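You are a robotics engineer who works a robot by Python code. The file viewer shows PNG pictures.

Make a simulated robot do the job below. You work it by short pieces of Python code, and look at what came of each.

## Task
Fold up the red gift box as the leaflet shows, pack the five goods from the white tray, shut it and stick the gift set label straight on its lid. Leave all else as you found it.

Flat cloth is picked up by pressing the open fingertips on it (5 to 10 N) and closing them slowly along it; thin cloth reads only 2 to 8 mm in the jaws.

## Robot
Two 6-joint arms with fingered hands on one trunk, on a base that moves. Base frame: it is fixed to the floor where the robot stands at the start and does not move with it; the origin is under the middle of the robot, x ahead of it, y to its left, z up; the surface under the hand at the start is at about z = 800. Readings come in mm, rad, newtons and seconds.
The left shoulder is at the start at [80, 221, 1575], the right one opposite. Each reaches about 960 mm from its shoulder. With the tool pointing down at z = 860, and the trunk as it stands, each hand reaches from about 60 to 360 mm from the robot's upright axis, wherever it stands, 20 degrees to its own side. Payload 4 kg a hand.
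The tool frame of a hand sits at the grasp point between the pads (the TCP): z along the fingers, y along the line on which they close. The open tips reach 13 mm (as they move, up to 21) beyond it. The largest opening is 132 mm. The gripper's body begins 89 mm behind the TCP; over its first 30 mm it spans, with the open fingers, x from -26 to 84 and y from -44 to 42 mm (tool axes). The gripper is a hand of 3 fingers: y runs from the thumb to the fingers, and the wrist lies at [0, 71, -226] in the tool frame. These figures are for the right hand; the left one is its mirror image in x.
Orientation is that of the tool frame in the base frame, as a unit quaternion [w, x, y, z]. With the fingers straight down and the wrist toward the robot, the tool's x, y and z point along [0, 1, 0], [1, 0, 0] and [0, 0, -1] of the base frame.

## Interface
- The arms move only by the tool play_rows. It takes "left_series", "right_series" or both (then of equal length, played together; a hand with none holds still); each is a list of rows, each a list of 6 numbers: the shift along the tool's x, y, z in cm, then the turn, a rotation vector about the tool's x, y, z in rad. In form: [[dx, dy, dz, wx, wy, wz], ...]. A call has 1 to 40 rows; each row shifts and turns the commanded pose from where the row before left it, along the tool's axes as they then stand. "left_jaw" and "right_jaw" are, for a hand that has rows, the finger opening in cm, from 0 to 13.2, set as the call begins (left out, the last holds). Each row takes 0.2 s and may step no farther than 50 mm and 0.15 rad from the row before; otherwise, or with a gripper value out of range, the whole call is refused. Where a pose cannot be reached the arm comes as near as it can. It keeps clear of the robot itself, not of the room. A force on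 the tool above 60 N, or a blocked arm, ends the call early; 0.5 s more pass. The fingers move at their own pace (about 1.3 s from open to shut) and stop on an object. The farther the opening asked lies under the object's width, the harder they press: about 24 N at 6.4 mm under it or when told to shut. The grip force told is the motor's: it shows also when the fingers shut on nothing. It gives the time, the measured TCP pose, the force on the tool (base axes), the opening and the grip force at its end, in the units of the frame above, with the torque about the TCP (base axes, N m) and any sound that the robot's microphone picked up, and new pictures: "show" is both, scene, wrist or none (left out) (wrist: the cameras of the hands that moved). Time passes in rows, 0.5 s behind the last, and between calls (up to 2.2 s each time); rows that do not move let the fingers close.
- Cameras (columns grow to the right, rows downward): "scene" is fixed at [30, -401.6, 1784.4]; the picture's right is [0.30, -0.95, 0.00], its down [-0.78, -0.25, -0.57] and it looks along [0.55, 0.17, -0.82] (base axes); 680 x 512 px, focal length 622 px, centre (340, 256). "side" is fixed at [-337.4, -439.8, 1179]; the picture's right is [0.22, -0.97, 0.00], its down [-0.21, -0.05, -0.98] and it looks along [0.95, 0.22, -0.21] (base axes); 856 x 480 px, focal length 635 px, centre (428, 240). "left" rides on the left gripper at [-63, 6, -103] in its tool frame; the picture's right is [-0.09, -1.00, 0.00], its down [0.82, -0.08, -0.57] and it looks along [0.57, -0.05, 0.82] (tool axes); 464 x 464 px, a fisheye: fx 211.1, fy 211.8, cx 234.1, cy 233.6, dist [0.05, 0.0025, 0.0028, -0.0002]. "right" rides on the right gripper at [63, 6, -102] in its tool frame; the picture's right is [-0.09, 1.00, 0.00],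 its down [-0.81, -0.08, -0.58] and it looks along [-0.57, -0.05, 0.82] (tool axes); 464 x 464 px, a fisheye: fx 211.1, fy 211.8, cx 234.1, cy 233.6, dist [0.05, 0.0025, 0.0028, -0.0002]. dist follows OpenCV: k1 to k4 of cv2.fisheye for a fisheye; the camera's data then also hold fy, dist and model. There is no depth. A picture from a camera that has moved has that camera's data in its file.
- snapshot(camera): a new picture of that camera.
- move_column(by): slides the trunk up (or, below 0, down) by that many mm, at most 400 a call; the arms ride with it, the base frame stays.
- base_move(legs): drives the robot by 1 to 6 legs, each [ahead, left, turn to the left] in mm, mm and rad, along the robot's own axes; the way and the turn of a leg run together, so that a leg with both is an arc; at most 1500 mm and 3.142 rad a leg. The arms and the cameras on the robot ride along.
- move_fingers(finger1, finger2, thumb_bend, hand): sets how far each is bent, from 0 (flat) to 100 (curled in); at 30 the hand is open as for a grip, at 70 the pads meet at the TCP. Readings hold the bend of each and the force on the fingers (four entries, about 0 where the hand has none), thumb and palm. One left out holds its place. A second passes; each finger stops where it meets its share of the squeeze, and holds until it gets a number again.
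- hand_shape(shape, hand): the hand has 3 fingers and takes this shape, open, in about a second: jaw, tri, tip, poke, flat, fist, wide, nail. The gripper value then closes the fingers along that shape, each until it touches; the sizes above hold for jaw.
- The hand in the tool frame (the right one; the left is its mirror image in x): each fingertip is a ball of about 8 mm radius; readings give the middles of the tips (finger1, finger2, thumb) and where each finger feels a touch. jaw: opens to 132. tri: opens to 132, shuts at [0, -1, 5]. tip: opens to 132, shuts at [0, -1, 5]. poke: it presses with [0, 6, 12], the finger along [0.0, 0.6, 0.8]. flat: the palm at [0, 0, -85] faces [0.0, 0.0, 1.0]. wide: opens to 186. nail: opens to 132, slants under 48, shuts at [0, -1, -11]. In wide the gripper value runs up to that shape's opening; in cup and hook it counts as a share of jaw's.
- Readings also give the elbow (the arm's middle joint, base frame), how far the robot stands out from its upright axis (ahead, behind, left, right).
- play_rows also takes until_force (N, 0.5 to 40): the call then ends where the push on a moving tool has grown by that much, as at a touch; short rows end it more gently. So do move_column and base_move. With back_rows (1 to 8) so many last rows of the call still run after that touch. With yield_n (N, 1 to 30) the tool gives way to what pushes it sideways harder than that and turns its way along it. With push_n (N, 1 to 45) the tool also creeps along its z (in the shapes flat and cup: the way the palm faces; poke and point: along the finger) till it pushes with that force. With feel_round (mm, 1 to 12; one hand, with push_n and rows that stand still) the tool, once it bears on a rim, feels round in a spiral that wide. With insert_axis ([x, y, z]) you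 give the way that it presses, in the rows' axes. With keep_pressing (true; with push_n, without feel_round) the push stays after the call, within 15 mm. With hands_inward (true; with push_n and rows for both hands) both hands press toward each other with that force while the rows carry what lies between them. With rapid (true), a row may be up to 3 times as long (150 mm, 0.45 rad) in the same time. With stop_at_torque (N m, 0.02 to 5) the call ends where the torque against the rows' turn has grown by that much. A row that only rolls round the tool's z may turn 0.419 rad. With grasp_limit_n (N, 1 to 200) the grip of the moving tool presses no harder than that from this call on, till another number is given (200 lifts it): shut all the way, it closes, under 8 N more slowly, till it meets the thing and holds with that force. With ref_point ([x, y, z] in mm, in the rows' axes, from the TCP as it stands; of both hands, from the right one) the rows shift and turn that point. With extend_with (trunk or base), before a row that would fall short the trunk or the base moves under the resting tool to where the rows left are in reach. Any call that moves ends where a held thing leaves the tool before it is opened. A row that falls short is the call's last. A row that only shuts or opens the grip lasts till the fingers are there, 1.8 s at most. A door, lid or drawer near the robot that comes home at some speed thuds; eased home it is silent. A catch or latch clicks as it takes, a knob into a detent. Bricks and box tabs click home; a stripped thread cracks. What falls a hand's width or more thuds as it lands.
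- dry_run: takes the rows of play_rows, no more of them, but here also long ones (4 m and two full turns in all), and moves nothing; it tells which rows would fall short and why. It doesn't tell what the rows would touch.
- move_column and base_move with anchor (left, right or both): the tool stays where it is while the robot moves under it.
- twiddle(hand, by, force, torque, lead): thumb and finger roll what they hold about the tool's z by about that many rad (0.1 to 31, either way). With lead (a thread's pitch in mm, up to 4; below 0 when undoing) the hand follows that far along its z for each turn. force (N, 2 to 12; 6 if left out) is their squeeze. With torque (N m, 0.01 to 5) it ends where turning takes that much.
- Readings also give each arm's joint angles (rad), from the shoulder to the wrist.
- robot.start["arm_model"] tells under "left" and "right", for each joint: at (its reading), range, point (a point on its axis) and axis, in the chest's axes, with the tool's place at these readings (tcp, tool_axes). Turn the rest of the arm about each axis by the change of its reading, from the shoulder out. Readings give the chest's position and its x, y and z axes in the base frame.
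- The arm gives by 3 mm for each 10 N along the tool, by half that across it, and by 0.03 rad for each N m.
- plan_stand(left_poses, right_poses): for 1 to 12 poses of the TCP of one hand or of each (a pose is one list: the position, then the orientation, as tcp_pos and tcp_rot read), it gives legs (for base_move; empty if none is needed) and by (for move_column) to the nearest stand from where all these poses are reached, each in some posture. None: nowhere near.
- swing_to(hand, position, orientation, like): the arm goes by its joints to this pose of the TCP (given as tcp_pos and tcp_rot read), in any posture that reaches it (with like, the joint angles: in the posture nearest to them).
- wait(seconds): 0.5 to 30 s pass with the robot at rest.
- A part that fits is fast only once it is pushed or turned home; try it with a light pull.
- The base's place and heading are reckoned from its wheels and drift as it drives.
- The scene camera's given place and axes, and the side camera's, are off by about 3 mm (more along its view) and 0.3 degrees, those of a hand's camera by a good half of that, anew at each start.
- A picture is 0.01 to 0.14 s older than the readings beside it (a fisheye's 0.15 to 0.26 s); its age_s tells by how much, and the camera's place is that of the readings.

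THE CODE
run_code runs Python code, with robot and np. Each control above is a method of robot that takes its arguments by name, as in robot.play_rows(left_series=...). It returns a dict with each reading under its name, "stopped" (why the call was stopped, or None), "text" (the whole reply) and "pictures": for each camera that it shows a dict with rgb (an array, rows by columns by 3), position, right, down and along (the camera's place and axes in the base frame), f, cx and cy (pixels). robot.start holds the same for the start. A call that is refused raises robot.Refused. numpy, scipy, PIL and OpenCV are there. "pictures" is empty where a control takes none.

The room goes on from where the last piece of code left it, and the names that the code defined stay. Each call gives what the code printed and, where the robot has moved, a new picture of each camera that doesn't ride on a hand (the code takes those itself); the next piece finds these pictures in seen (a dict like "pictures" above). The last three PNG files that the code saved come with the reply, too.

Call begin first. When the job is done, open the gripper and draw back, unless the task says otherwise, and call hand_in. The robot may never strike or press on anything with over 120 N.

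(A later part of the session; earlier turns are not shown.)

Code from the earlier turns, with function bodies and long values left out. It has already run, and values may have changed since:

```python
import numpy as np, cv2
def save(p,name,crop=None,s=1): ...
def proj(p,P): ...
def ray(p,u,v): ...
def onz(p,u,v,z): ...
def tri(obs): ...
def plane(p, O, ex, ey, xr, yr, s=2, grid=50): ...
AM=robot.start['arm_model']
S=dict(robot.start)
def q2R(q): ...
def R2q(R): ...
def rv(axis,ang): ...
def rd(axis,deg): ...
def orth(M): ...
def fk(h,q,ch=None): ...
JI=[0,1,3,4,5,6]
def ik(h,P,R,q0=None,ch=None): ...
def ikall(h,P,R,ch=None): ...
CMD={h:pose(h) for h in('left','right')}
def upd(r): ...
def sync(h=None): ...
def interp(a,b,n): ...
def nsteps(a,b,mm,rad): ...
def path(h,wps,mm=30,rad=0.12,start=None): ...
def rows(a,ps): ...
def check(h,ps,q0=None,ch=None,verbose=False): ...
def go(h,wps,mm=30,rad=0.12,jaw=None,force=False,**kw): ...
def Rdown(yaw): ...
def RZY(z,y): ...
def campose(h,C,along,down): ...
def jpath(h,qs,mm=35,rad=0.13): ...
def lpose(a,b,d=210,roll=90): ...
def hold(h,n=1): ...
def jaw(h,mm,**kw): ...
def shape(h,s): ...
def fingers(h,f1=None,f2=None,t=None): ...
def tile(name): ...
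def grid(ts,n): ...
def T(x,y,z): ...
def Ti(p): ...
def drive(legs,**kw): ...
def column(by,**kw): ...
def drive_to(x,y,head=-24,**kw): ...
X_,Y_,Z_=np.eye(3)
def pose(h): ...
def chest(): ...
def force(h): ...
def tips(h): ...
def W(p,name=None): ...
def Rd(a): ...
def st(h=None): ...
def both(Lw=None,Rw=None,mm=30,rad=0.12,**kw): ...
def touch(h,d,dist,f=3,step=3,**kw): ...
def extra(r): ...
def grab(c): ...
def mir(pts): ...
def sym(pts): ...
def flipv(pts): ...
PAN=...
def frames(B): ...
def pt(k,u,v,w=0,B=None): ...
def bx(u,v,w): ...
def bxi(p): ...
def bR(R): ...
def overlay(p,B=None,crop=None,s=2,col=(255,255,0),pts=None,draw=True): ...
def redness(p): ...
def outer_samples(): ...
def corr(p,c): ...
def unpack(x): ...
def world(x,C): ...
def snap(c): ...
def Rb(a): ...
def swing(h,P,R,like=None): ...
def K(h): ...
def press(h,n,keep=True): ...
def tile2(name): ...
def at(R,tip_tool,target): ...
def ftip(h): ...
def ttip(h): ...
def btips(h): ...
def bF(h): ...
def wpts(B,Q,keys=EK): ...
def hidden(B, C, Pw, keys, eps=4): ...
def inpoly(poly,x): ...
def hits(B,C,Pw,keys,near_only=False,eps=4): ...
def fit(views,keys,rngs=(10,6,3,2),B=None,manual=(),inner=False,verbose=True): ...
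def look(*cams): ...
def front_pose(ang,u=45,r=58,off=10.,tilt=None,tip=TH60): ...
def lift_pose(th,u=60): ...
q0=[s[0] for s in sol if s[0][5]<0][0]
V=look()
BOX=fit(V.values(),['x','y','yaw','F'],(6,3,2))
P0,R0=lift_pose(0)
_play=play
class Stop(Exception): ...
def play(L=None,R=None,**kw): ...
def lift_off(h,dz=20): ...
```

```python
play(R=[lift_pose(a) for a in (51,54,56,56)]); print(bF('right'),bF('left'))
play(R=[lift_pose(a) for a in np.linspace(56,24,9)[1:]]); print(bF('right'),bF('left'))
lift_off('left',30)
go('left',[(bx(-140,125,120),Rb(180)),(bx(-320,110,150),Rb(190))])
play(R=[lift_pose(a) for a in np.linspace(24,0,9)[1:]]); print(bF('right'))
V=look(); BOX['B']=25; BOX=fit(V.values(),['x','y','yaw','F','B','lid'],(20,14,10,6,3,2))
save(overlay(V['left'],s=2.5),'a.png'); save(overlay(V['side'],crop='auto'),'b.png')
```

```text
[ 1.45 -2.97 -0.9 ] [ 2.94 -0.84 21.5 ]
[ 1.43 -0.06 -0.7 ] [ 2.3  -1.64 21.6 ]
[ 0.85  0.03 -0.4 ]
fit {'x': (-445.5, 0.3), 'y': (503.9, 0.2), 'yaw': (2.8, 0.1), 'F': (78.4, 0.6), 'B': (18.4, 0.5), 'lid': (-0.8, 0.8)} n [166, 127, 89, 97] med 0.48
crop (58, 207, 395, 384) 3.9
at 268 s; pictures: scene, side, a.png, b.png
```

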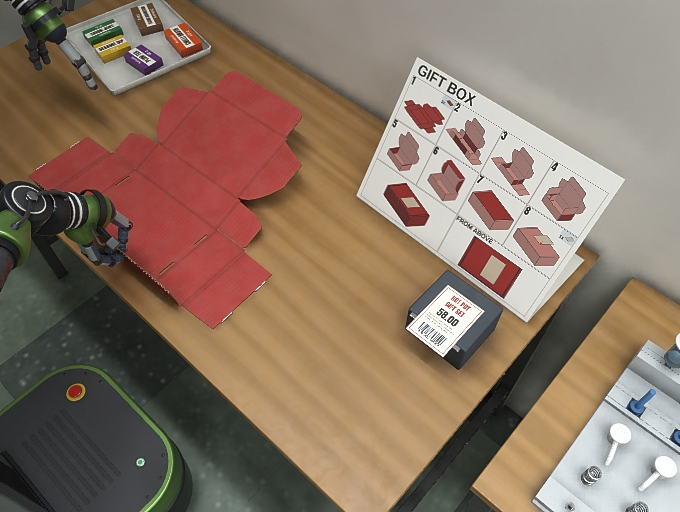

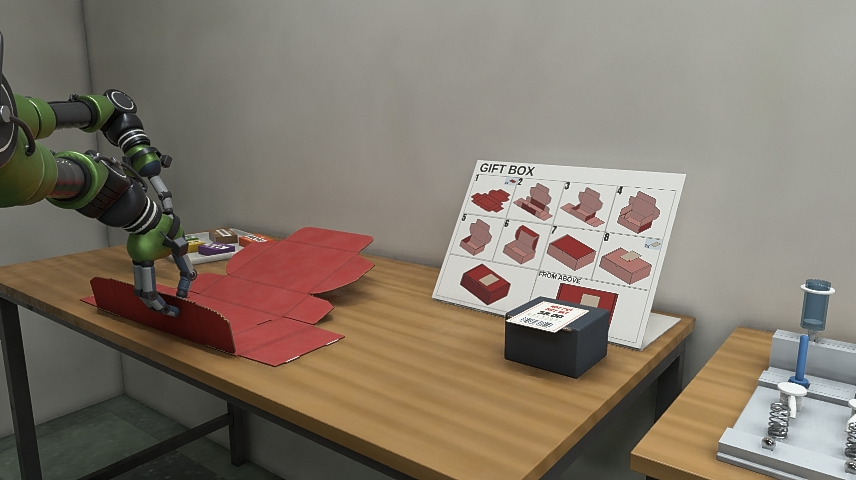

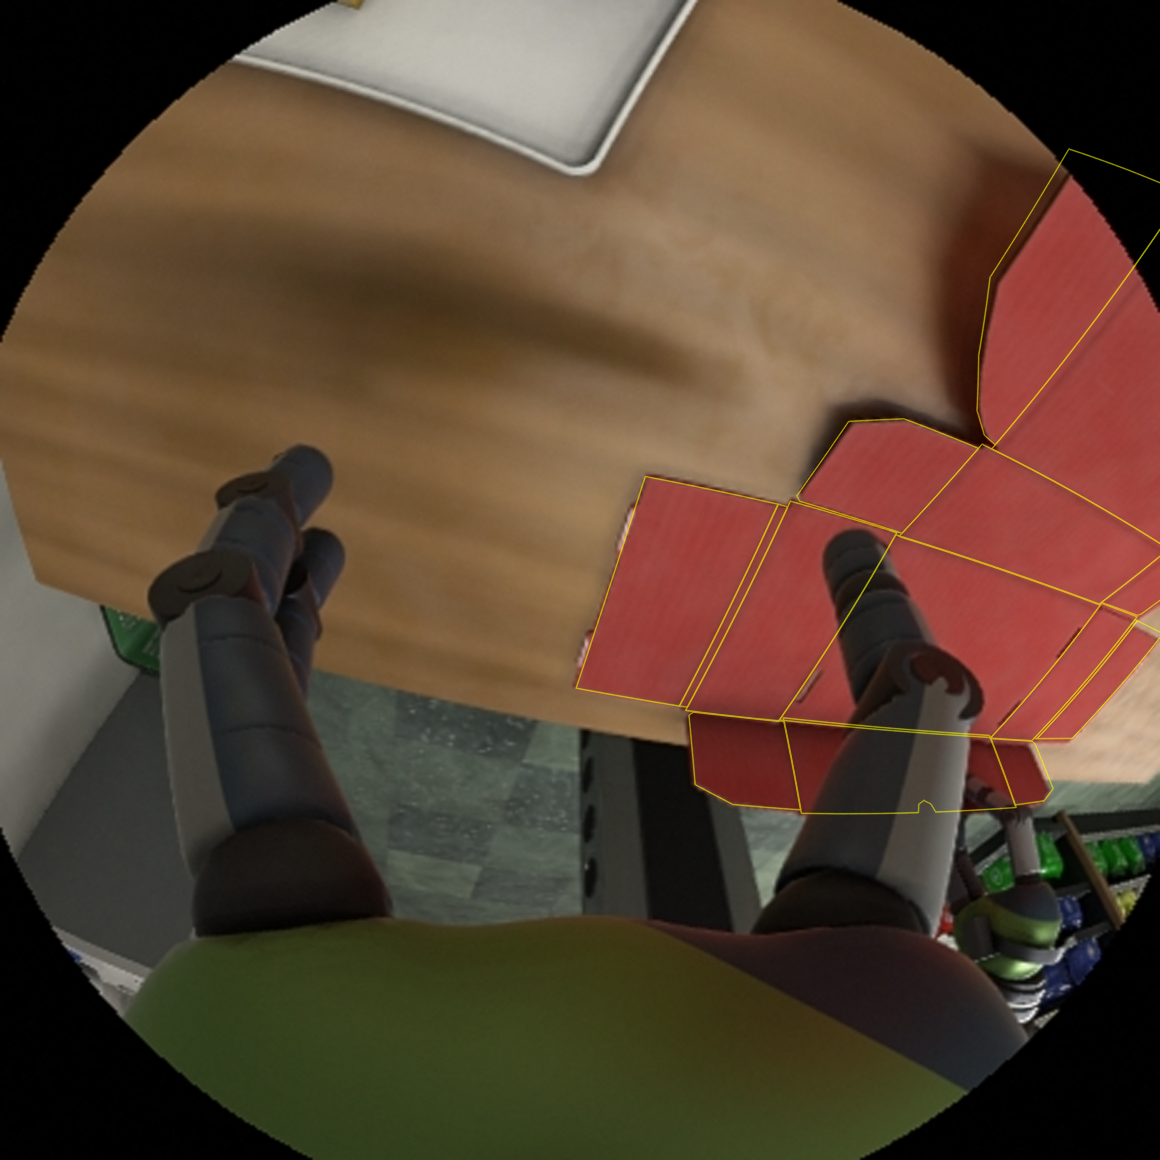

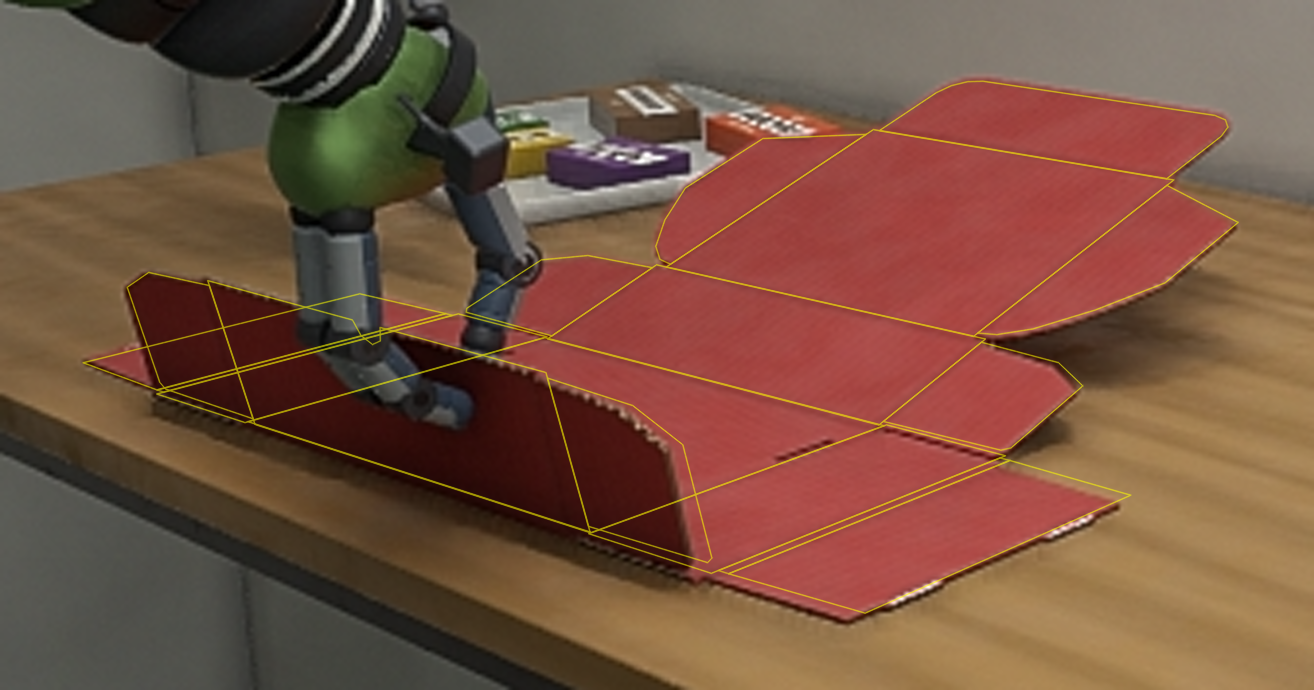

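```python
def hand_spheres(h,g):
    out=[]
    def cap(name,a,b,ra,rb,n=5):
        for f in np.linspace(0,1,n): out.append((name,np.array(a,float)*(1-f)+np.array(b,float)*f,ra*(1-f)+rb*f))
    G=[0,60,132,186]; I=lambda v:np.interp(g,G,v)
    pip=(I([37,54,57,66]),I([-33,-41,-41,-47])); dip=(I([21,48,69,86]),I([-3,-7,-10,-21])); tip=(I([8,38,74,95]),I([5,5,5,-7]))
    for x,n in((12,'fa'),(-12,'fb')):
        cap(n+'1',(x,28,-84),(x,*pip),12,12); cap(n+'2',(x,*pip),(x,*dip),11,10,4); cap(n+'3',(x,*dip),(x,*tip),9,8,3)
    tj=(I([-42,-60,-60,-65]),I([-36,-45,-44,-48])); tt=(I([-9,-39,-75,-94]),I([4,4,4,-8]))
    cap('t1',(0,-30,-85),(0,*tj),12,12); cap('t2',(0,*tj),(0,*tt),11,8,7)
    cap('body',(0,-14,-112),(0,14,-112),30,30,3); cap('body',(0,0,-135),(0,25,-172),38,38,3); cap('wrist',(0,25,-172),(0,71,-226),38,58,4)
    sx=1 if h=='right' else -1
    cap('cam',(40*sx,6,-125),(68*sx,6,-108),8,18,3); cap('clip',(-34*sx,0,-125),(-34*sx,0,-110),14,14,2)
    return out
def seg_d(x,a,b):
    t=np.clip(((x-a)@(b-a))/((b-a)@(b-a)),0,1); return np.linalg.norm(x-a-t[:,None]*(b-a),axis=1)
def spheres(h,P,R,g,q=None):
    sp=hand_spheres(h,g); names=[s[0] for s in sp]; C=np.array([s[1] for s in sp])@R.T+P; r=[s[2] for s in sp]
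    if q is not None:
        pts=fk(h,q)[2]
        for f in np.linspace(0,0.9,8): names.append('arm'); C=np.vstack([C,pts[3]*(1-f)+pts[5]*f]); r.append(68-25*f)
    return names,C,np.array(r)
def clear(h,P,R,g,B=None,q=None,lim=12,other=None,skip=()):
    B=B or BOX; names,C,r=spheres(h,P,R,g,q); F=frames(B); res={}
    def add(k,d):
        for n,v in zip(names,d):
            if v<lim: res[n+'-'+k]=min(res.get(n+'-'+k,99),round(float(v),1))
    for k in PAN:
        if k in skip: continue
        Rk,t=F[k]; x=(C-t)@Rk; o=np.array(PAN[k][3],float)
        d2=np.min([seg_d(x[:,:2],o[i],o[(i+1)%len(o)]) for i in range(len(o))],0)*~inpoly(o,x[:,:2])
        add(k,np.hypot(d2,np.maximum(np.abs(x[:,2])-1.5,0))-r)
    add('table',np.where(C[:,1]>372,C[:,2]-800,np.hypot(np.maximum(C[:,2]-800,0),372-C[:,1]))-r)
    if other is not None:
        n2,C2,r2=other; add('other',(np.linalg.norm(C[:,None]-C2[None],axis=2)-r2[None]).min(1)-r-15)
    return res
def now(h): return spheres(h,*pose(h),S[h+'_finger_gap'],np.array(S[h+'_joint angles']))
def survey(h,ps,g,Bs=None,q0=None,lim=10,other=None,skip=()):
    q=np.array(S[h+'_joint angles'] if q0 is None else q0)
    for i,(P,R) in enumerate(ps):
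        q,e,mg=ik(h,P,R,q)
        print(i,bxi(P).round(0),'e%.0f m%.2f'%(e,mg),q[JI].round(1),clear(h,P,R,g[i] if hasattr(g,'__len__') else g,Bs[i] if Bs else None,q,lim,other,skip))
def thumb_tip(g): return np.array([0,-np.interp(g,[0,60,132,186],[9,39.4,75,94]),np.interp(g,[0,132,186],[4,4,-8])])
def fing_tip(g): return np.array([0,np.interp(g,[0,60,132,186],[8,38,74,95]),np.interp(g,[0,132,186],[5,5,-7])])
BOX.update(x=-445.5,y=500,yaw=2.,B=19,lid=-1,F=84)
def Rlid(): return bR(rd(X_,-25)@RZY([np.cos(np.radians(33)),0,-np.sin(np.radians(33))],[0,-1,0]))
def back_pose(th,lid=None,ex=0,u=-160):
    lid=np.interp(th,[19,35,140],[0,9,12]) if lid is None else lid
    B=dict(BOX,B=th,lid=lid); c=np.cos(np.radians(th+lid-25*0))
    off=max(9.5,12.3*c+9*np.sqrt(1+0.42*c*c)+1.5)+ex
    return at(Rlid(),thumb_tip(110),pt('lid',u,81+170,-off,B)),B
ths=[19,30,45,60,85,110,133]
ps=[back_pose(19,0,6,-205)[0],back_pose(19,0,6)[0]]+[back_pose(t)[0] for t in ths]; Bs=[BOX,BOX]+[back_pose(t)[1] for t in ths]
sol=ikall('left',*ps[0]); print(sol)
survey('left',ps,110,Bs)
```

```text
[]
0 [-208.  194.   58.] e39 m0.18 [ 0.3  0.7  0.2  1.1 -0.8  2.7] {}
1 [-163.  194.   58.] e34 m0.18 [ 0.2  0.7  0.2  1.1 -0.8  2.8] {'t1-LL': 10.0, 't2-LL': 4.3}
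2 [-163.  192.   64.] e30 m0.18 [ 0.2  0.7  0.2  1.1 -0.8  2.8] {'t1-LL': 9.5, 't2-LL': 1.1}
3 [-163.  178.  107.] e3 m0.18 [ 0.3  0.7  0.2  1.1 -0.9  2.8] {'t1-LL': 9.8, 't2-LL': 2.2}
4 [-163.  147.  150.] e29 m0.00 [ 0.3  0.8  0.   1.1 -1.   2.7] {'t2-LL': 2.8}
5 [-163.  108.  179.] e59 m0.00 [ 0.3  0.8  0.   1.1 -1.2  2.8] {'t2-LL': 3.0}
6 [-163.   31.  201.] e104 m0.00 [ 0.4  0.8  0.   1.1 -1.3  2.7] {'t2-LL': -0.1}
7 [-163.  -43.  187.] e128 m0.00 [ 0.4  0.7  0.   1.1 -1.4  2.6] {'t2-LL': -0.1}
8 [-163.  -99.  148.] e127 m0.00 [ 0.5  0.5  0.   1.1 -1.4  2.5] {'t2-LL': -0.0}
at 268 s; pictures: none, as the robot has not moved
```

```python
AM['left']['range'][3][0]=0.23; AM['right']['range'][3][0]=0.23
jaw('right',70,grasp_limit_n=200)
go('right',[(CMD['right'][0]+[0,0,70],None),(CMD['right'][0]+[40,0,190],None)])
go('left',[(bx(-330,60,230),Rb(190))])
column(-85)
V=look(); BOX=fit(V.values(),['x','y','yaw','F','B','lid','rx','z'],(14,10,6,3,2))
save(overlay(V['left'],s=2.5),'a.png'); save(overlay(V['side'],crop='auto'),'b.png')
```

```text
None [] [231.7, 379.5, 1449.4]
fit {'x': (-496.6, 6.6), 'y': (632.9, 11.7), 'yaw': (1.2, 0.3), 'F': (51.0, 26.9), 'B': (-55.1, 5.8), 'lid': (-6.6, 7.8), 'rx': (-15.1, 5.3), 'z': (125.1, 46.6)} n [270] med 0.57
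crop (139, 506, 398, 480) -42.3
Traceback (most recent call last):
  File "code45", line 8, in <module>
    save(overlay(V['left'],s=2.5),'a.png'); save(overlay(V['side'],crop='auto'),'b.png')
                                                 ~~~~~~~^^^^^^^^^^^^^^^^^^^^^^^
  File "code23", line 47, in overlay
    im=cv2.resize(np.ascontiguousarray(a[crop[1]:crop[3],crop[0]:crop[2]]),None,fx=s,fy=s,interpolation=cv2.INTER_CUBIC)
cv2.error: OpenCV(4.12.0) /io/opencv/modules/imgproc/src/resize.cpp:4208: error: (-215:Assertion failed) !ssize.empty() in function 'resize'
at 275 s; pictures: scene, side, a.png
```

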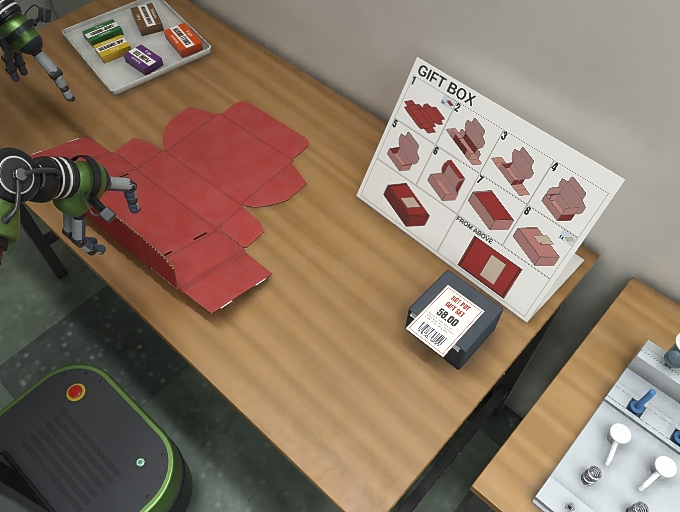

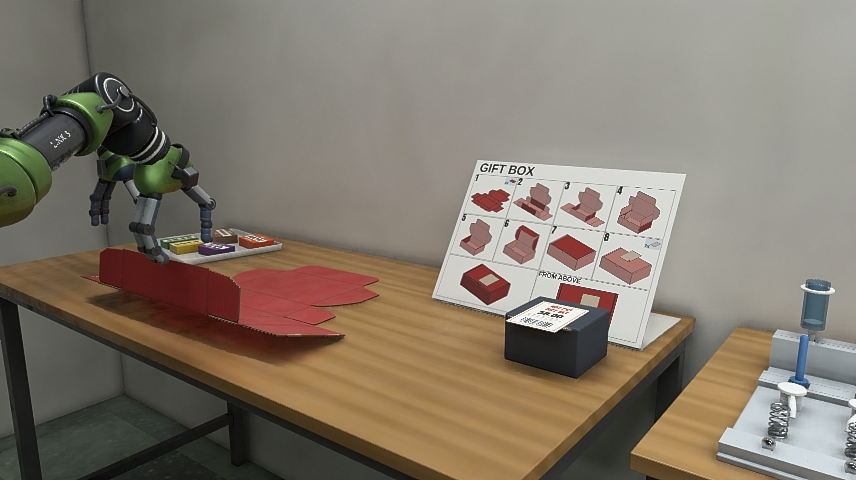

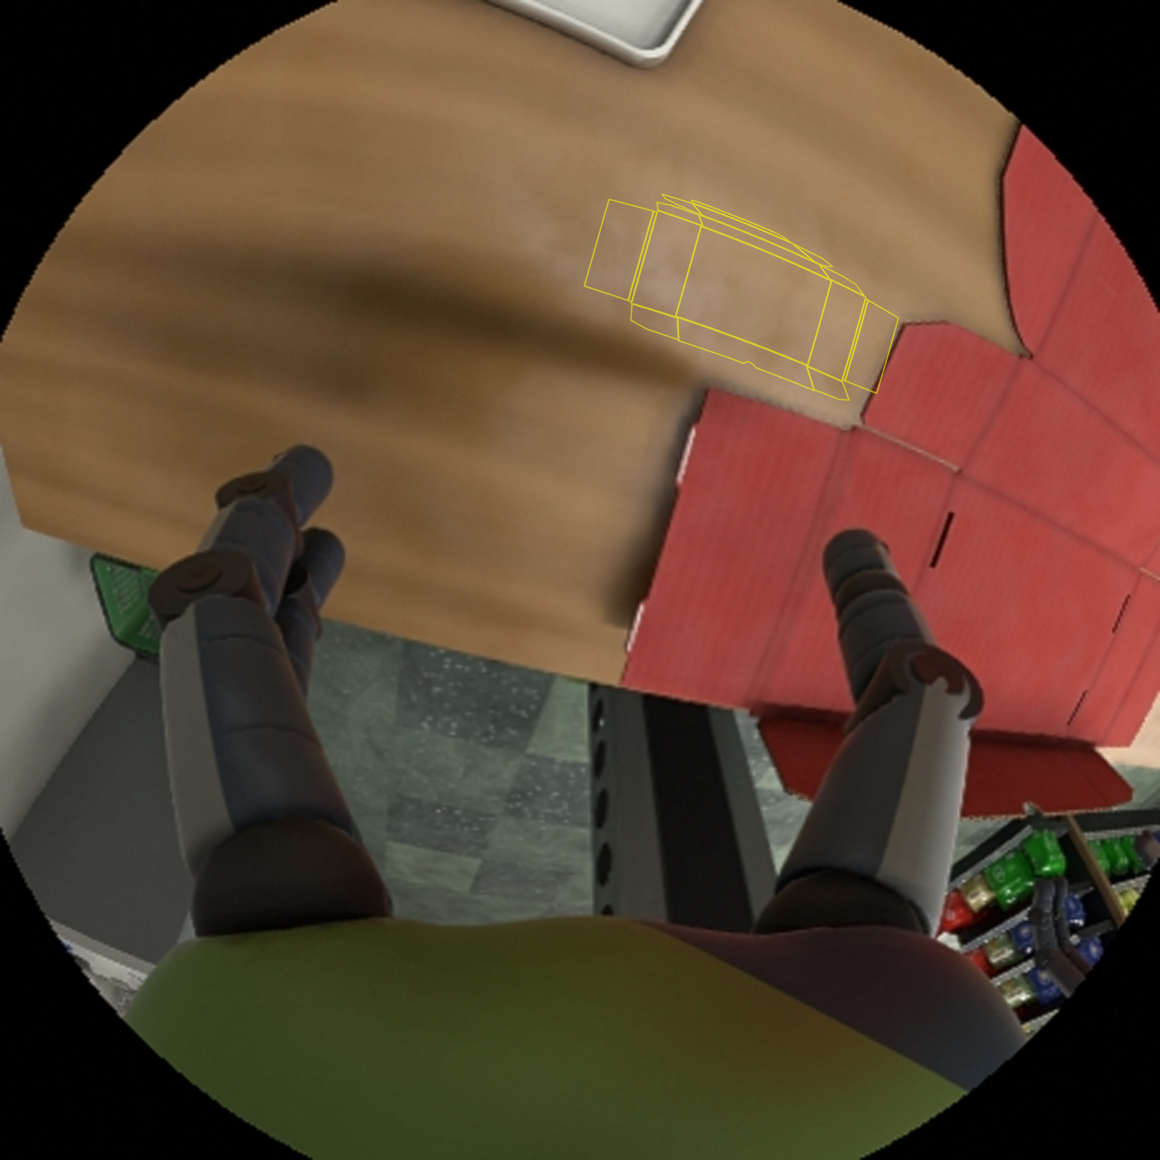

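```python
BOX.update(x=-445.5,y=500,yaw=2.,B=19,lid=-1,F=84,rx=0,z=801.5)
def pick_like(h,P,R,sign=-1):
    sol=[s for s in ikall(h,P,R) if s[0][5]*sign>0]
    return sol[0][0]
go('right',[(CMD['right'][0]+[30,0,60],None)])
Pp=bx(60,-15,210); swing('right',Pp,Rb(0),pick_like('right',Pp,Rb(0))); st('right')
go('right',[(bx(15,-15,140),Rb(0)),(bx(15,-15,60),Rb(0))],jaw=125)
go('right',[(bx(15,-15,26),Rb(0)),(bx(15,-28,22),Rb(0))],mm=6)
touch('right',-Z_,20,3); press('right',22); st('right')
V=look(); BOX=fit(V.values(),['x','y','yaw','F','B','lid'],(10,6,3,2))
save(overlay(V['left'],s=2.5),'a.png'); save(overlay(V['side'],crop='auto'),'b.png')
```

```text
right P [-385.54  487.32 1009.8 ] dP [-0.53  0.21 -0.2 ] dR 0.003 F [ 0.43 -0.47 -0.6 ] gap 69.4 ff [0.0, 0.0, 0.0, 0.0, 0.1, 0.0] q [-0.27  0.06  0.    2.1   0.72 -1.88  2.12]
  >> stopped in row 5 (right hand): the force on the tool changed by as much as was asked; the commanded pose now lies on the row's line, as far along as the tool got []
right P [-431.13  471.95  814.2 ] dP [0. 0. 0.] dR 0.0 F [ 2.14 -4.3  22.9 ] gap 125.0 ff [6.8, 6.3, 0.1, 0.0, 10.4, 0.0] q [-0.4  -0.03  0.    1.62  0.66 -1.35  1.86]
fit {'x': (-446.1, 0.3), 'y': (499.5, 0.3), 'yaw': (1.8, 0.1), 'F': (78.8, 0.6), 'B': (19.1, 0.8), 'lid': (-2.9, 1.0)} n [176, 148, 77, 53] med 0.36
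crop (58, 210, 394, 386) 3.9
at 288 s; pictures: scene, side, a.png, b.png
```

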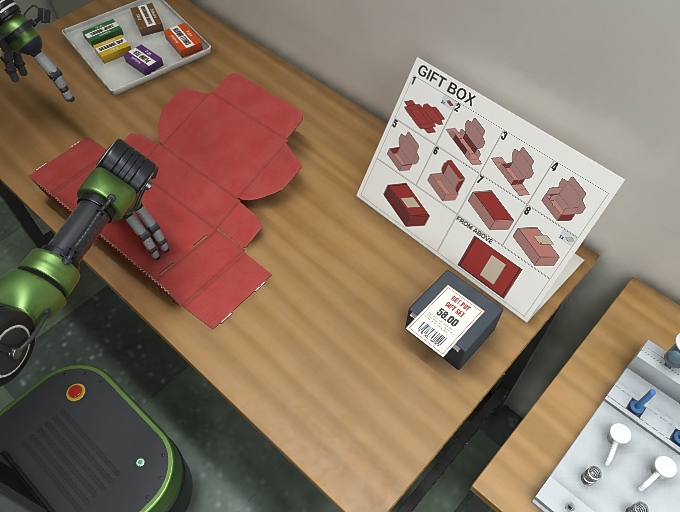

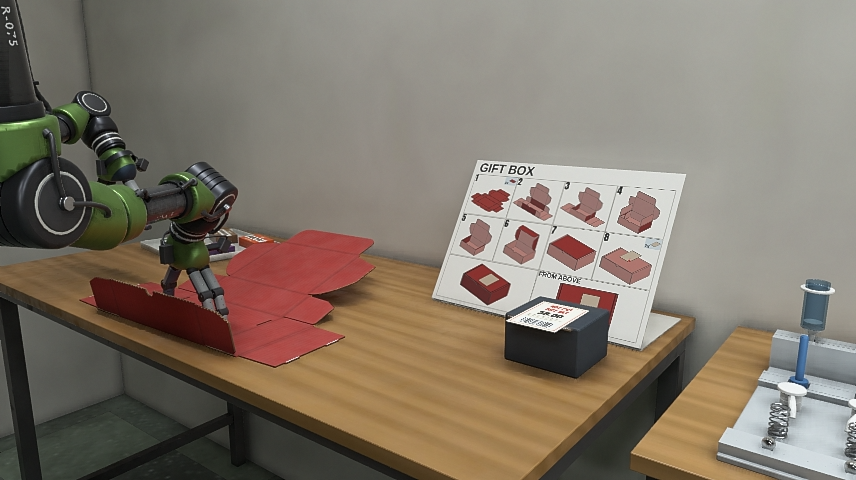

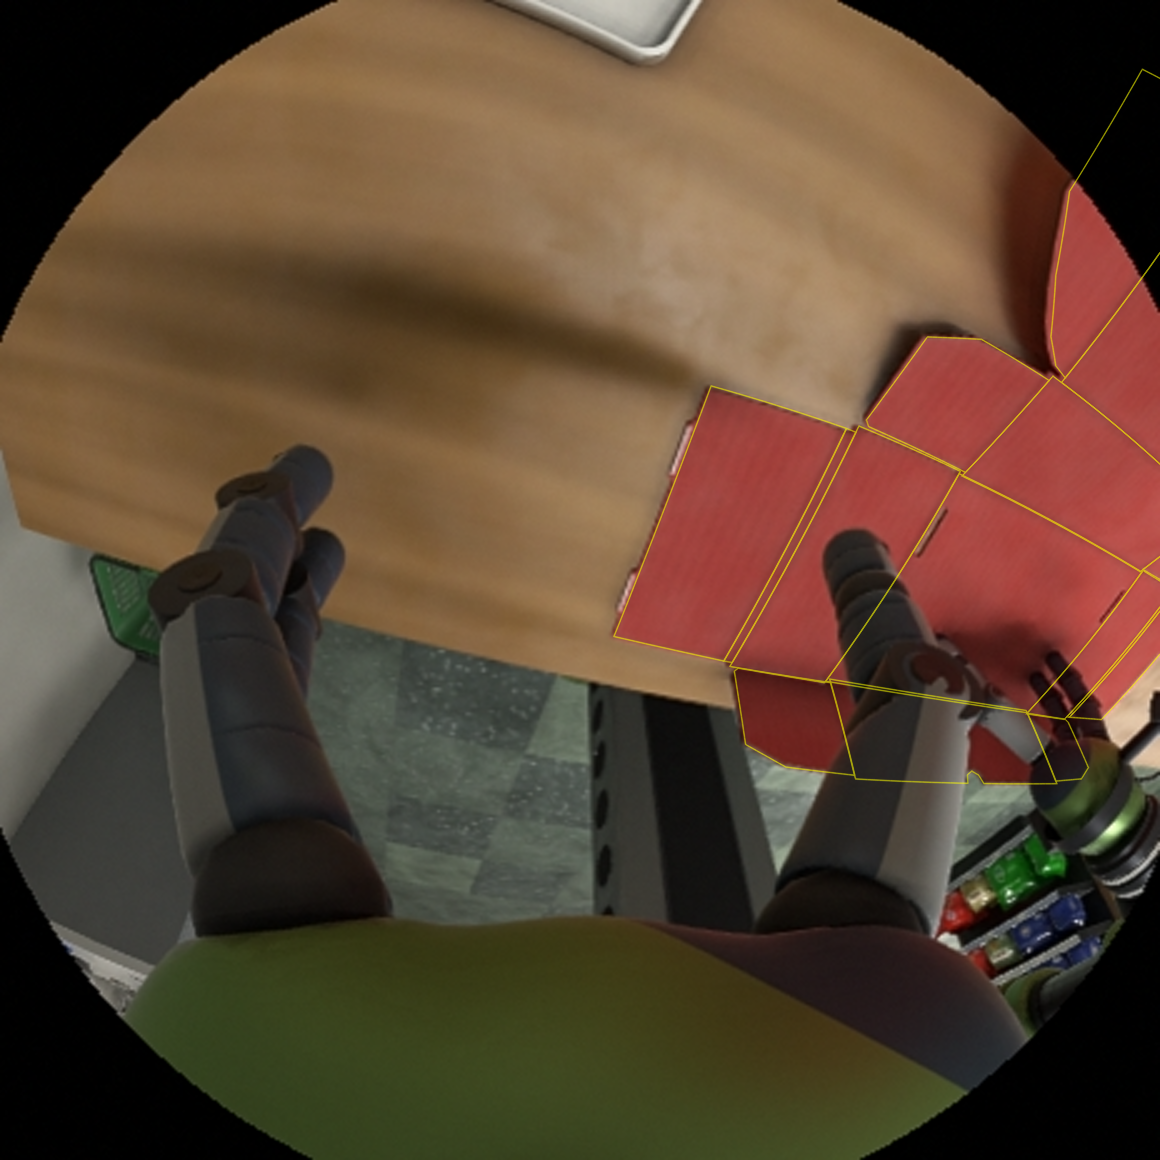

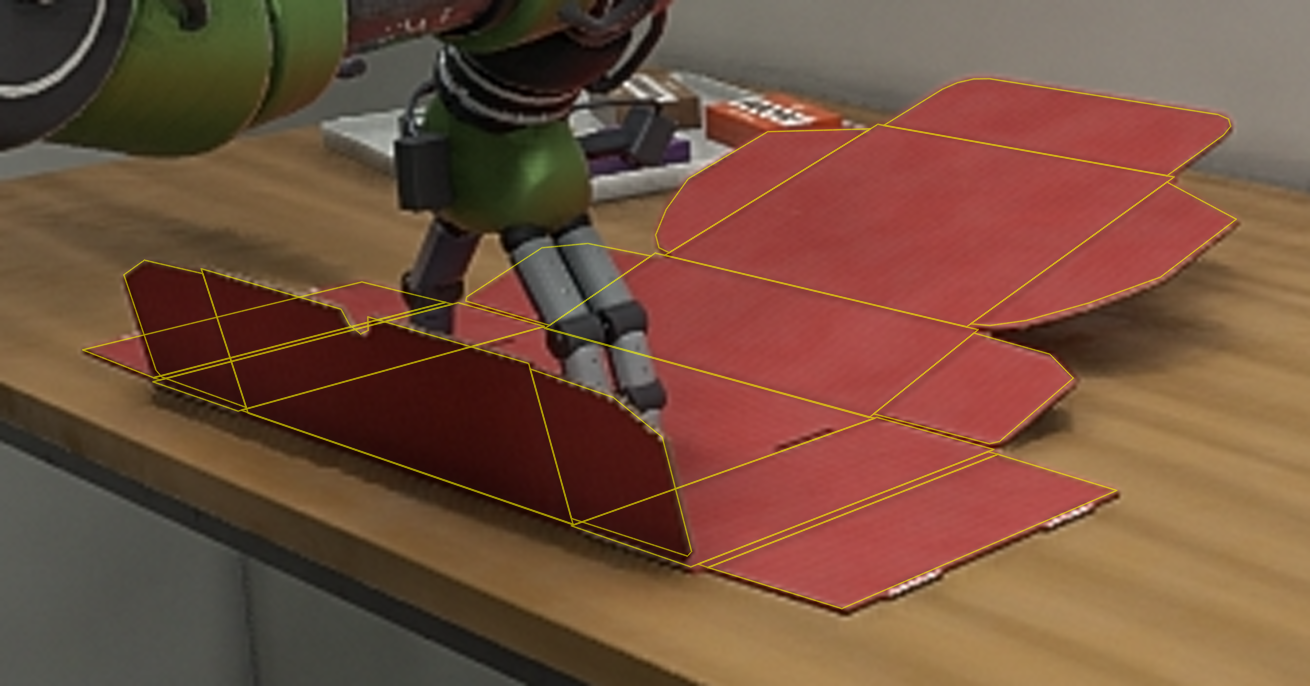

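```python
ths=[19,30,45,60,80,110,133]
ps=[back_pose(19,-3,6,-205)[0],back_pose(19,-3,6)[0]]+[back_pose(t)[0] for t in ths]; Bs=[BOX,BOX]+[back_pose(t)[1] for t in ths]
survey('left',ps,110,Bs)
for t in (70,80,90): print(t,clear('right',*pose('right'),125,back_pose(t)[1],lim=30,skip=('base',)))
```

```text
0 [-208.  194.   52.] e5 m0.00 [ 0.3  0.8  0.2  1.  -1.   2.8] {}
1 [-163.  194.   52.] e0 m0.06 [ 0.3  0.7  0.4  1.  -1.   2.9] {'t2-LL': 6.0}
2 [-163.  192.   64.] e3 m0.00 [ 0.3  0.7  0.5  1.  -1.1  3. ] {'t1-LL': 9.5, 't2-LL': 1.1}
3 [-163.  178.  107.] e28 m0.00 [ 0.3  0.7  0.5  1.  -1.2  3. ] {'t1-LL': 9.8, 't2-LL': 2.2}
4 [-163.  147.  150.] e57 m0.00 [ 0.3  0.6  0.8  1.1 -1.4  3. ] {'t2-LL': 2.8}
5 [-163.  108.  179.] e79 m0.00 [ 0.4  0.4  1.1  1.1 -1.4  3. ] {'t2-LL': 3.0}
6 [-163.   47.  199.] e94 m0.00 [ 0.4  0.1  1.5  1.1 -1.5  3. ] {'t2-LL': 0.8}
7 [-163.  -43.  187.] e83 m0.00 [ 0.6 -0.2  1.9  1.1 -1.5  3. ] {'t2-LL': -0.1}
8 [-163.  -99.  148.] e54 m0.00 [ 0.6 -0.3  1.9  1.  -1.6  3. ] {'t2-LL': -0.0}
70 {'fa2-table': 14.0, 'fa3-table': 1.3, 'fb2-table': 13.9, 'fb3-table': 1.2, 't2-table': 2.1}
80 {'fa2-table': 14.0, 'fa3-table': 1.3, 'fb2-table': 13.9, 'fb3-table': 1.2, 't2-table': 2.1}
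90 {'wrist-lid': 21.3, 'cam-lid': 12.8, 'wrist-tuck': 18.4, 'wrist-LR': 28.2, 'fa2-table': 14.0, 'fa3-table': 1.3, 'fb2-table': 13.9, 'fb3-table': 1.2, 't2-table': 2.1}
at 288 s; pictures: none, as the robot has not moved
```

```python
Pa=ps[0][0]+[-20,-40,90]
sol=ikall('left',Pa,ps[0][1]); print(sol)
qa=pick_like('left',Pa,ps[0][1],1)
survey('left',[(Pa,ps[0][1])]+ps,110,[BOX]+Bs,qa,other=now('right'))
```

```text
[(array([ 0.4 ,  0.45,  0.  ,  1.1 , -2.29,  1.41,  0.13]), np.float64(1.6226469498107062e-13), np.float64(0.5732199133432996))]
0 [-230.  155.  142.] e0 m0.57 [ 0.4  0.4  1.1 -2.3  1.4  0.1] {}
1 [-208.  194.   52.] e5 m0.00 [ 0.3  0.8  0.2 -2.1  1.  -0.3] {}
2 [-163.  194.   52.] e0 m0.12 [ 0.3  0.7  0.4 -2.1  1.  -0.2] {'t2-LL': 6.0}
3 [-163.  192.   64.] e0 m0.32 [ 0.3  0.6  0.6 -2.2  1.1 -0.1] {'t1-LL': 9.5, 't2-LL': 1.1}
4 [-163.  178.  107.] e0 m0.59 [ 0.3  0.5  0.9 -2.3  1.2  0.1] {'t1-LL': 9.8, 't2-LL': 2.2}
5 [-163.  147.  150.] e0 m0.55 [ 0.3  0.4  1.3 -2.3  1.4  0.3] {'t2-LL': 2.8}
6 [-163.  108.  179.] e0 m0.53 [ 0.3  0.3  1.5 -2.3  1.5  0.3] {'t2-LL': 3.0}
7 [-163.   47.  199.] e0 m0.43 [ 0.3  0.1  1.8 -2.3  1.6  0.4] {'t2-LL': 0.8}
8 [-163.  -43.  187.] e0 m0.38 [ 0.4 -0.1  2.  -2.3  1.6  0.3] {'t2-LL': -0.1}
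9 [-163.  -99.  148.] e0 m0.41 [ 0.5 -0.3  2.  -2.3  1.6  0.2] {'t2-LL': -0.0}
at 288 s; pictures: none, as the robot has not moved
```

```python
go('left',[(bx(-330,60,190),None)],jaw=110)
swing('left',Pa,ps[0][1],qa); st('left')
sh=bR(np.array([0,-14,-4.]))
go('left',[(ps[0][0]+sh,None)],mm=20); go('left',[(ps[1][0]+sh,None),ps[1]],mm=8); st('left'); print(btips('left'))
save(overlay(snap('left'),s=2.5),'a.png')
play(L=[back_pose(t)[0] for t in np.arange(20,51,3)]); print(bF('left'),S['left_finger forces'])
V=look(); BOX=fit(V.values(),['x','y','yaw','B','lid','LL'],(14,10,6,3,2),B=back_pose(50)[1])
save(overlay(V['side'],crop='auto'),'b.png')
```

```text
Traceback (most recent call last):
  File "code49", line 2, in <module>
    go('left',[(bx(-330,60,190),None)],jaw=110)
    ~~^^^^^^^^^^^^^^^^^^^^^^^^^^^^^^^^^^^^^^^^^
  File "code6", line 61, in go
    if (c['err']>3 or c['jump']>0.8) and not force: raise RuntimeError(('bad path',c))
                                                    ^^^^^^^^^^^^^^^^^^^^^^^^^^^^^^^^^^
RuntimeError: ('bad path', {'err': np.float64(14.7), 'margin': np.float64(0.0), 'jump': np.float64(0.07), 'q': array([ 0.44,  0.2 ,  0.  ,  1.84,  0.79, -2.01,  1.74])})
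at 288 s; pictures: none, as the robot has not moved
```

```python
go('left',[(bx(-330,60,185),rd(X_,15)@Rb(190))],jaw=110)
swing('left',Pa,ps[0][1],qa); st('left')
sh=bR(np.array([0,-14,-4.]))
go('left',[(ps[0][0]+sh,None)],mm=20); go('left',[(ps[1][0]+sh,None),ps[1]],mm=8); st('left'); print(btips('left'))
save(overlay(snap('left'),s=2.5),'a.png')
play(L=[back_pose(t)[0] for t in np.arange(20,51,3)]); print(bF('left'),S['left_finger forces'])
V=look(); BOX=fit(V.values(),['x','y','yaw','B','lid','LL'],(14,10,6,3,2),B=back_pose(50)[1])
save(overlay(V['side'],crop='auto'),'b.png')
```

```text
left P [-680.59  647.23  943.  ] dP [-0.28 -0.03  0.59] dR 0.003 F [-1.11  0.27 -0.3 ] gap 110.0 ff [0.0, 0.1, 0.0, 0.0, 0.1, 0.0] q [ 0.4   0.43  0.    1.13 -2.29  1.41  0.13]
left P [-614.27  689.79  851.2 ] dP [ 1.06  1.14 -1.21] dR 0.003 F [0.27 0.12 0.1 ] gap 110.0 ff [0.1, 0.0, 0.0, 0.0, 0.1, 0.0] q [ 0.26  0.67  0.    0.44 -2.15  1.03 -0.16]
[[-164.21  132.77   66.23]
 [-150.75  141.53   84.73]
 [-158.98  252.83   21.75]]
[-0.6   0.94 -1.8 ] [0.0, 0.0, 0.1, 0.1, 1.5, 0.0]
fit {'x': (-445.1, 0.4), 'y': (498.6, 0.2), 'yaw': (1.7, 0.1), 'B': (47.4, 0.5), 'lid': (4.5, 0.7), 'LL': (11.6, 1.5)} n [174, 144, 126, 50] med 0.39
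crop (58, 150, 371, 386) 4.2
at 303 s; pictures: scene, side, a.png, b.png
```

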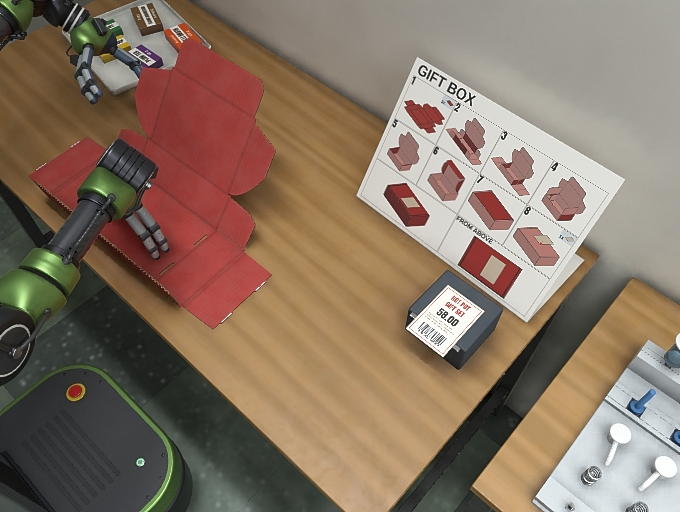

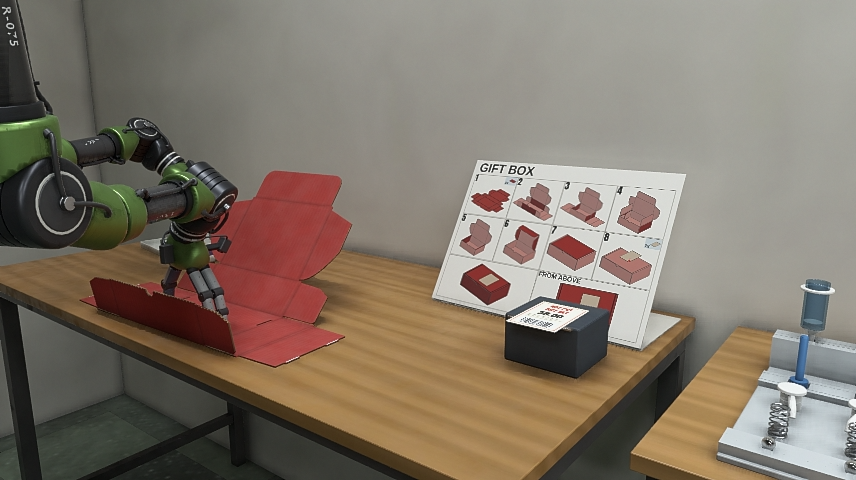

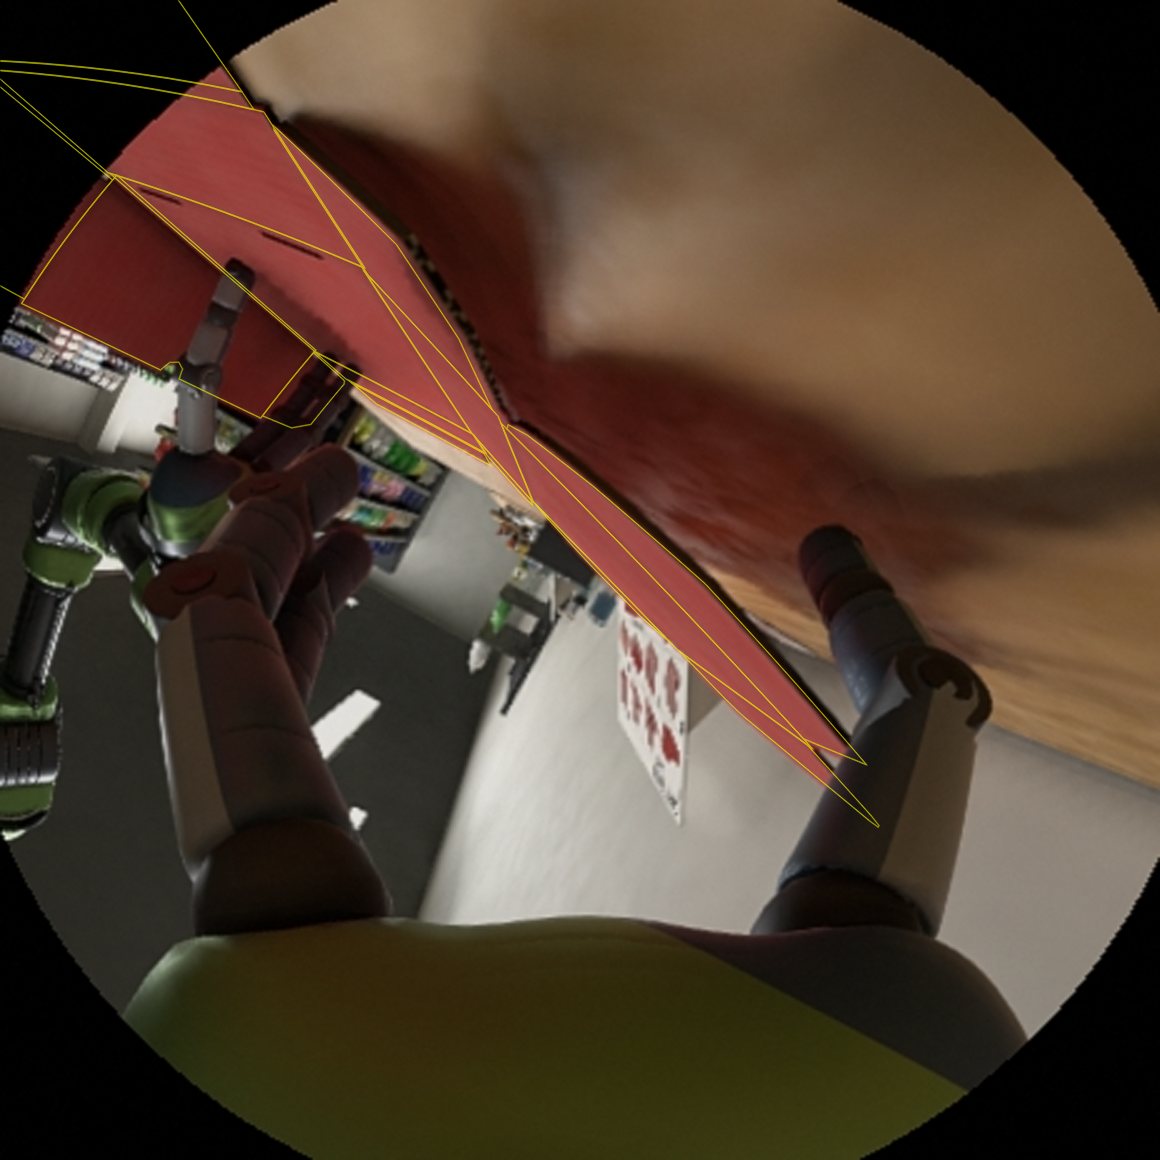

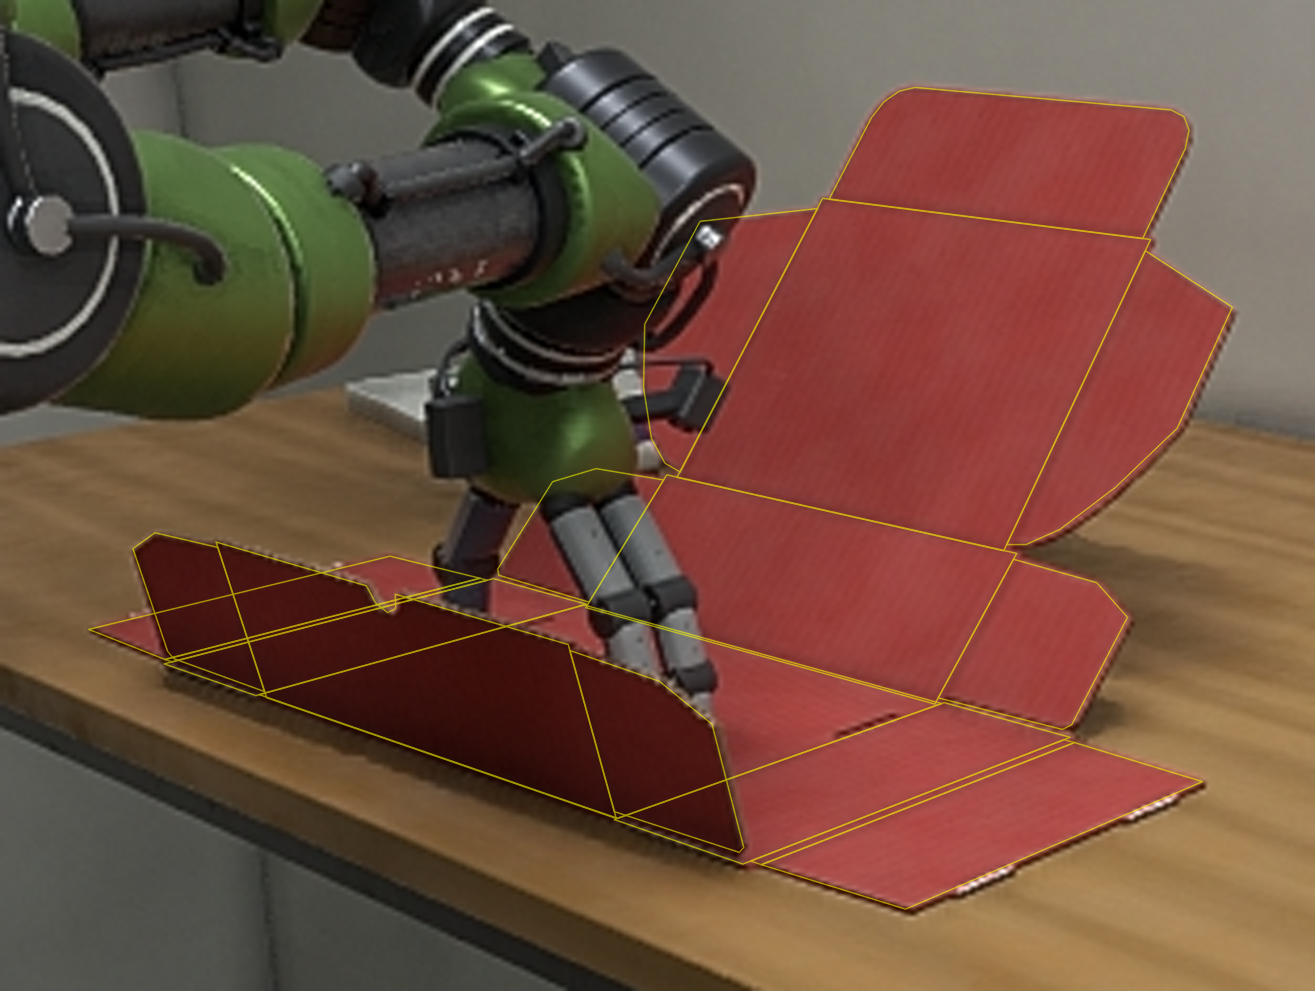

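```python
play(L=[back_pose(t)[0] for t in np.arange(53,87,3)]); print(bF('left'),S['left_finger forces'],bF('right'))
V=look(); BOX=fit(V.values(),['x','y','yaw','B','lid','LL'],(14,10,6,3,2),B=dict(BOX,B=84,lid=6,LL=10))
play(L=[back_pose(t)[0] for t in np.arange(82,35,-4)]); print(bF('left'),S['left_finger forces'])
V=look(); BOX=fit(V.values(),['x','y','yaw','F','B','lid','LL'],(14,10,6,3,2),B=dict(BOX,B=46,lid=0,LL=0))
save(overlay(V['side'],crop='auto'),'b.png')
wp=[(bx(15,-15,60),Rb(0)),(bx(30,-15,125),Rb(0)),(bx(243,-15,125),Rb(0)),(bx(243,-15,28),Rb(0))]
survey('right',path('right',wp,60),55)
for t in (110,120,133,140): print(t,clear('right',bx(243,-15,14),Rb(0),55,dict(back_pose(t)[1],LL=0),q=ik('right',bx(243,-15,14),Rb(0))[0],lim=30,skip=('base','IR','TR','SR')))
```

```text
[-0.79  0.87 -0.8 ] [0.0, 0.1, 0.1, 0.0, 1.4, 0.0] [-1.38 -4.02 21.5 ]
fit {'x': (-444.3, 0.4), 'y': (500.0, 0.3), 'yaw': (1.6, 0.1), 'B': (86.3, 0.5), 'lid': (8.1, 0.7), 'LL': (11.3, 0.6)} n [174, 131, 98, 52] med 0.63
[-0.04  0.09 -0.4 ] [0.0, 0.0, 0.0, 0.1, 0.0, 0.0]
fit {'x': (-444.7, 0.4), 'y': (499.2, 0.3), 'yaw': (1.8, 0.1), 'F': (79.1, 0.6), 'B': (47.6, 0.4), 'lid': (-3.5, 0.6), 'LL': (-0.3, 0.9)} n [176, 146, 134, 53] med 0.51
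crop (58, 159, 376, 386) 4.1
0 [ 15. -15.  60.] e0 m0.54 [-0.4  0.   1.7  0.7 -1.5  1.9] {}
1 [ 23. -15.  92.] e0 m0.45 [-0.4  0.   1.8  0.7 -1.6  2. ] {}
2 [ 30. -15. 125.] e0 m0.37 [-0.3  0.   1.9  0.7 -1.6  2. ] {}
3 [ 83. -15. 125.] e0 m0.28 [-0.2 -0.   1.9  0.7 -1.7  1.9] {}
4 [136. -15. 125.] e0 m0.19 [-0.  -0.   1.9  0.7 -1.8  1.8] {}
5 [190. -15. 125.] e0 m0.10 [ 0.1 -0.   1.9  0.7 -1.9  1.7] {}
6 [243. -15. 125.] e0 m0.01 [ 0.2  0.   1.9  0.7 -2.   1.6] {}
7 [243. -15.  76.] e0 m0.12 [ 0.2 -0.   1.8  0.7 -1.9  1.5] {}
8 [243. -15.  28.] e0 m0.22 [ 0.2 -0.   1.6  0.7 -1.8  1.4] {}
110 {'body-LR': 28.7, 'fa2-table': 10.7, 'fa3-table': 1.0, 'fb2-table': 10.7, 'fb3-table': 1.0, 't2-table': 2.0}
120 {'t1-LR': 28.6, 'body-LR': 20.1, 'fa2-table': 10.7, 'fa3-table': 1.0, 'fb2-table': 10.7, 'fb3-table': 1.0, 't2-table': 2.0}
133 {'t1-LR': 16.6, 't2-LR': 20.5, 'body-LR': 28.1, 'fa2-table': 10.7, 'fa3-table': 1.0, 'fb2-table': 10.7, 'fb3-table': 1.0, 't2-table': 2.0}
140 {'t1-LR': 11.4, 't2-LR': 12.4, 'fa2-table': 10.7, 'fa3-table': 1.0, 'fb2-table': 10.7, 'fb3-table': 1.0, 't2-table': 2.0}
at 309 s; pictures: scene, side, b.png
```

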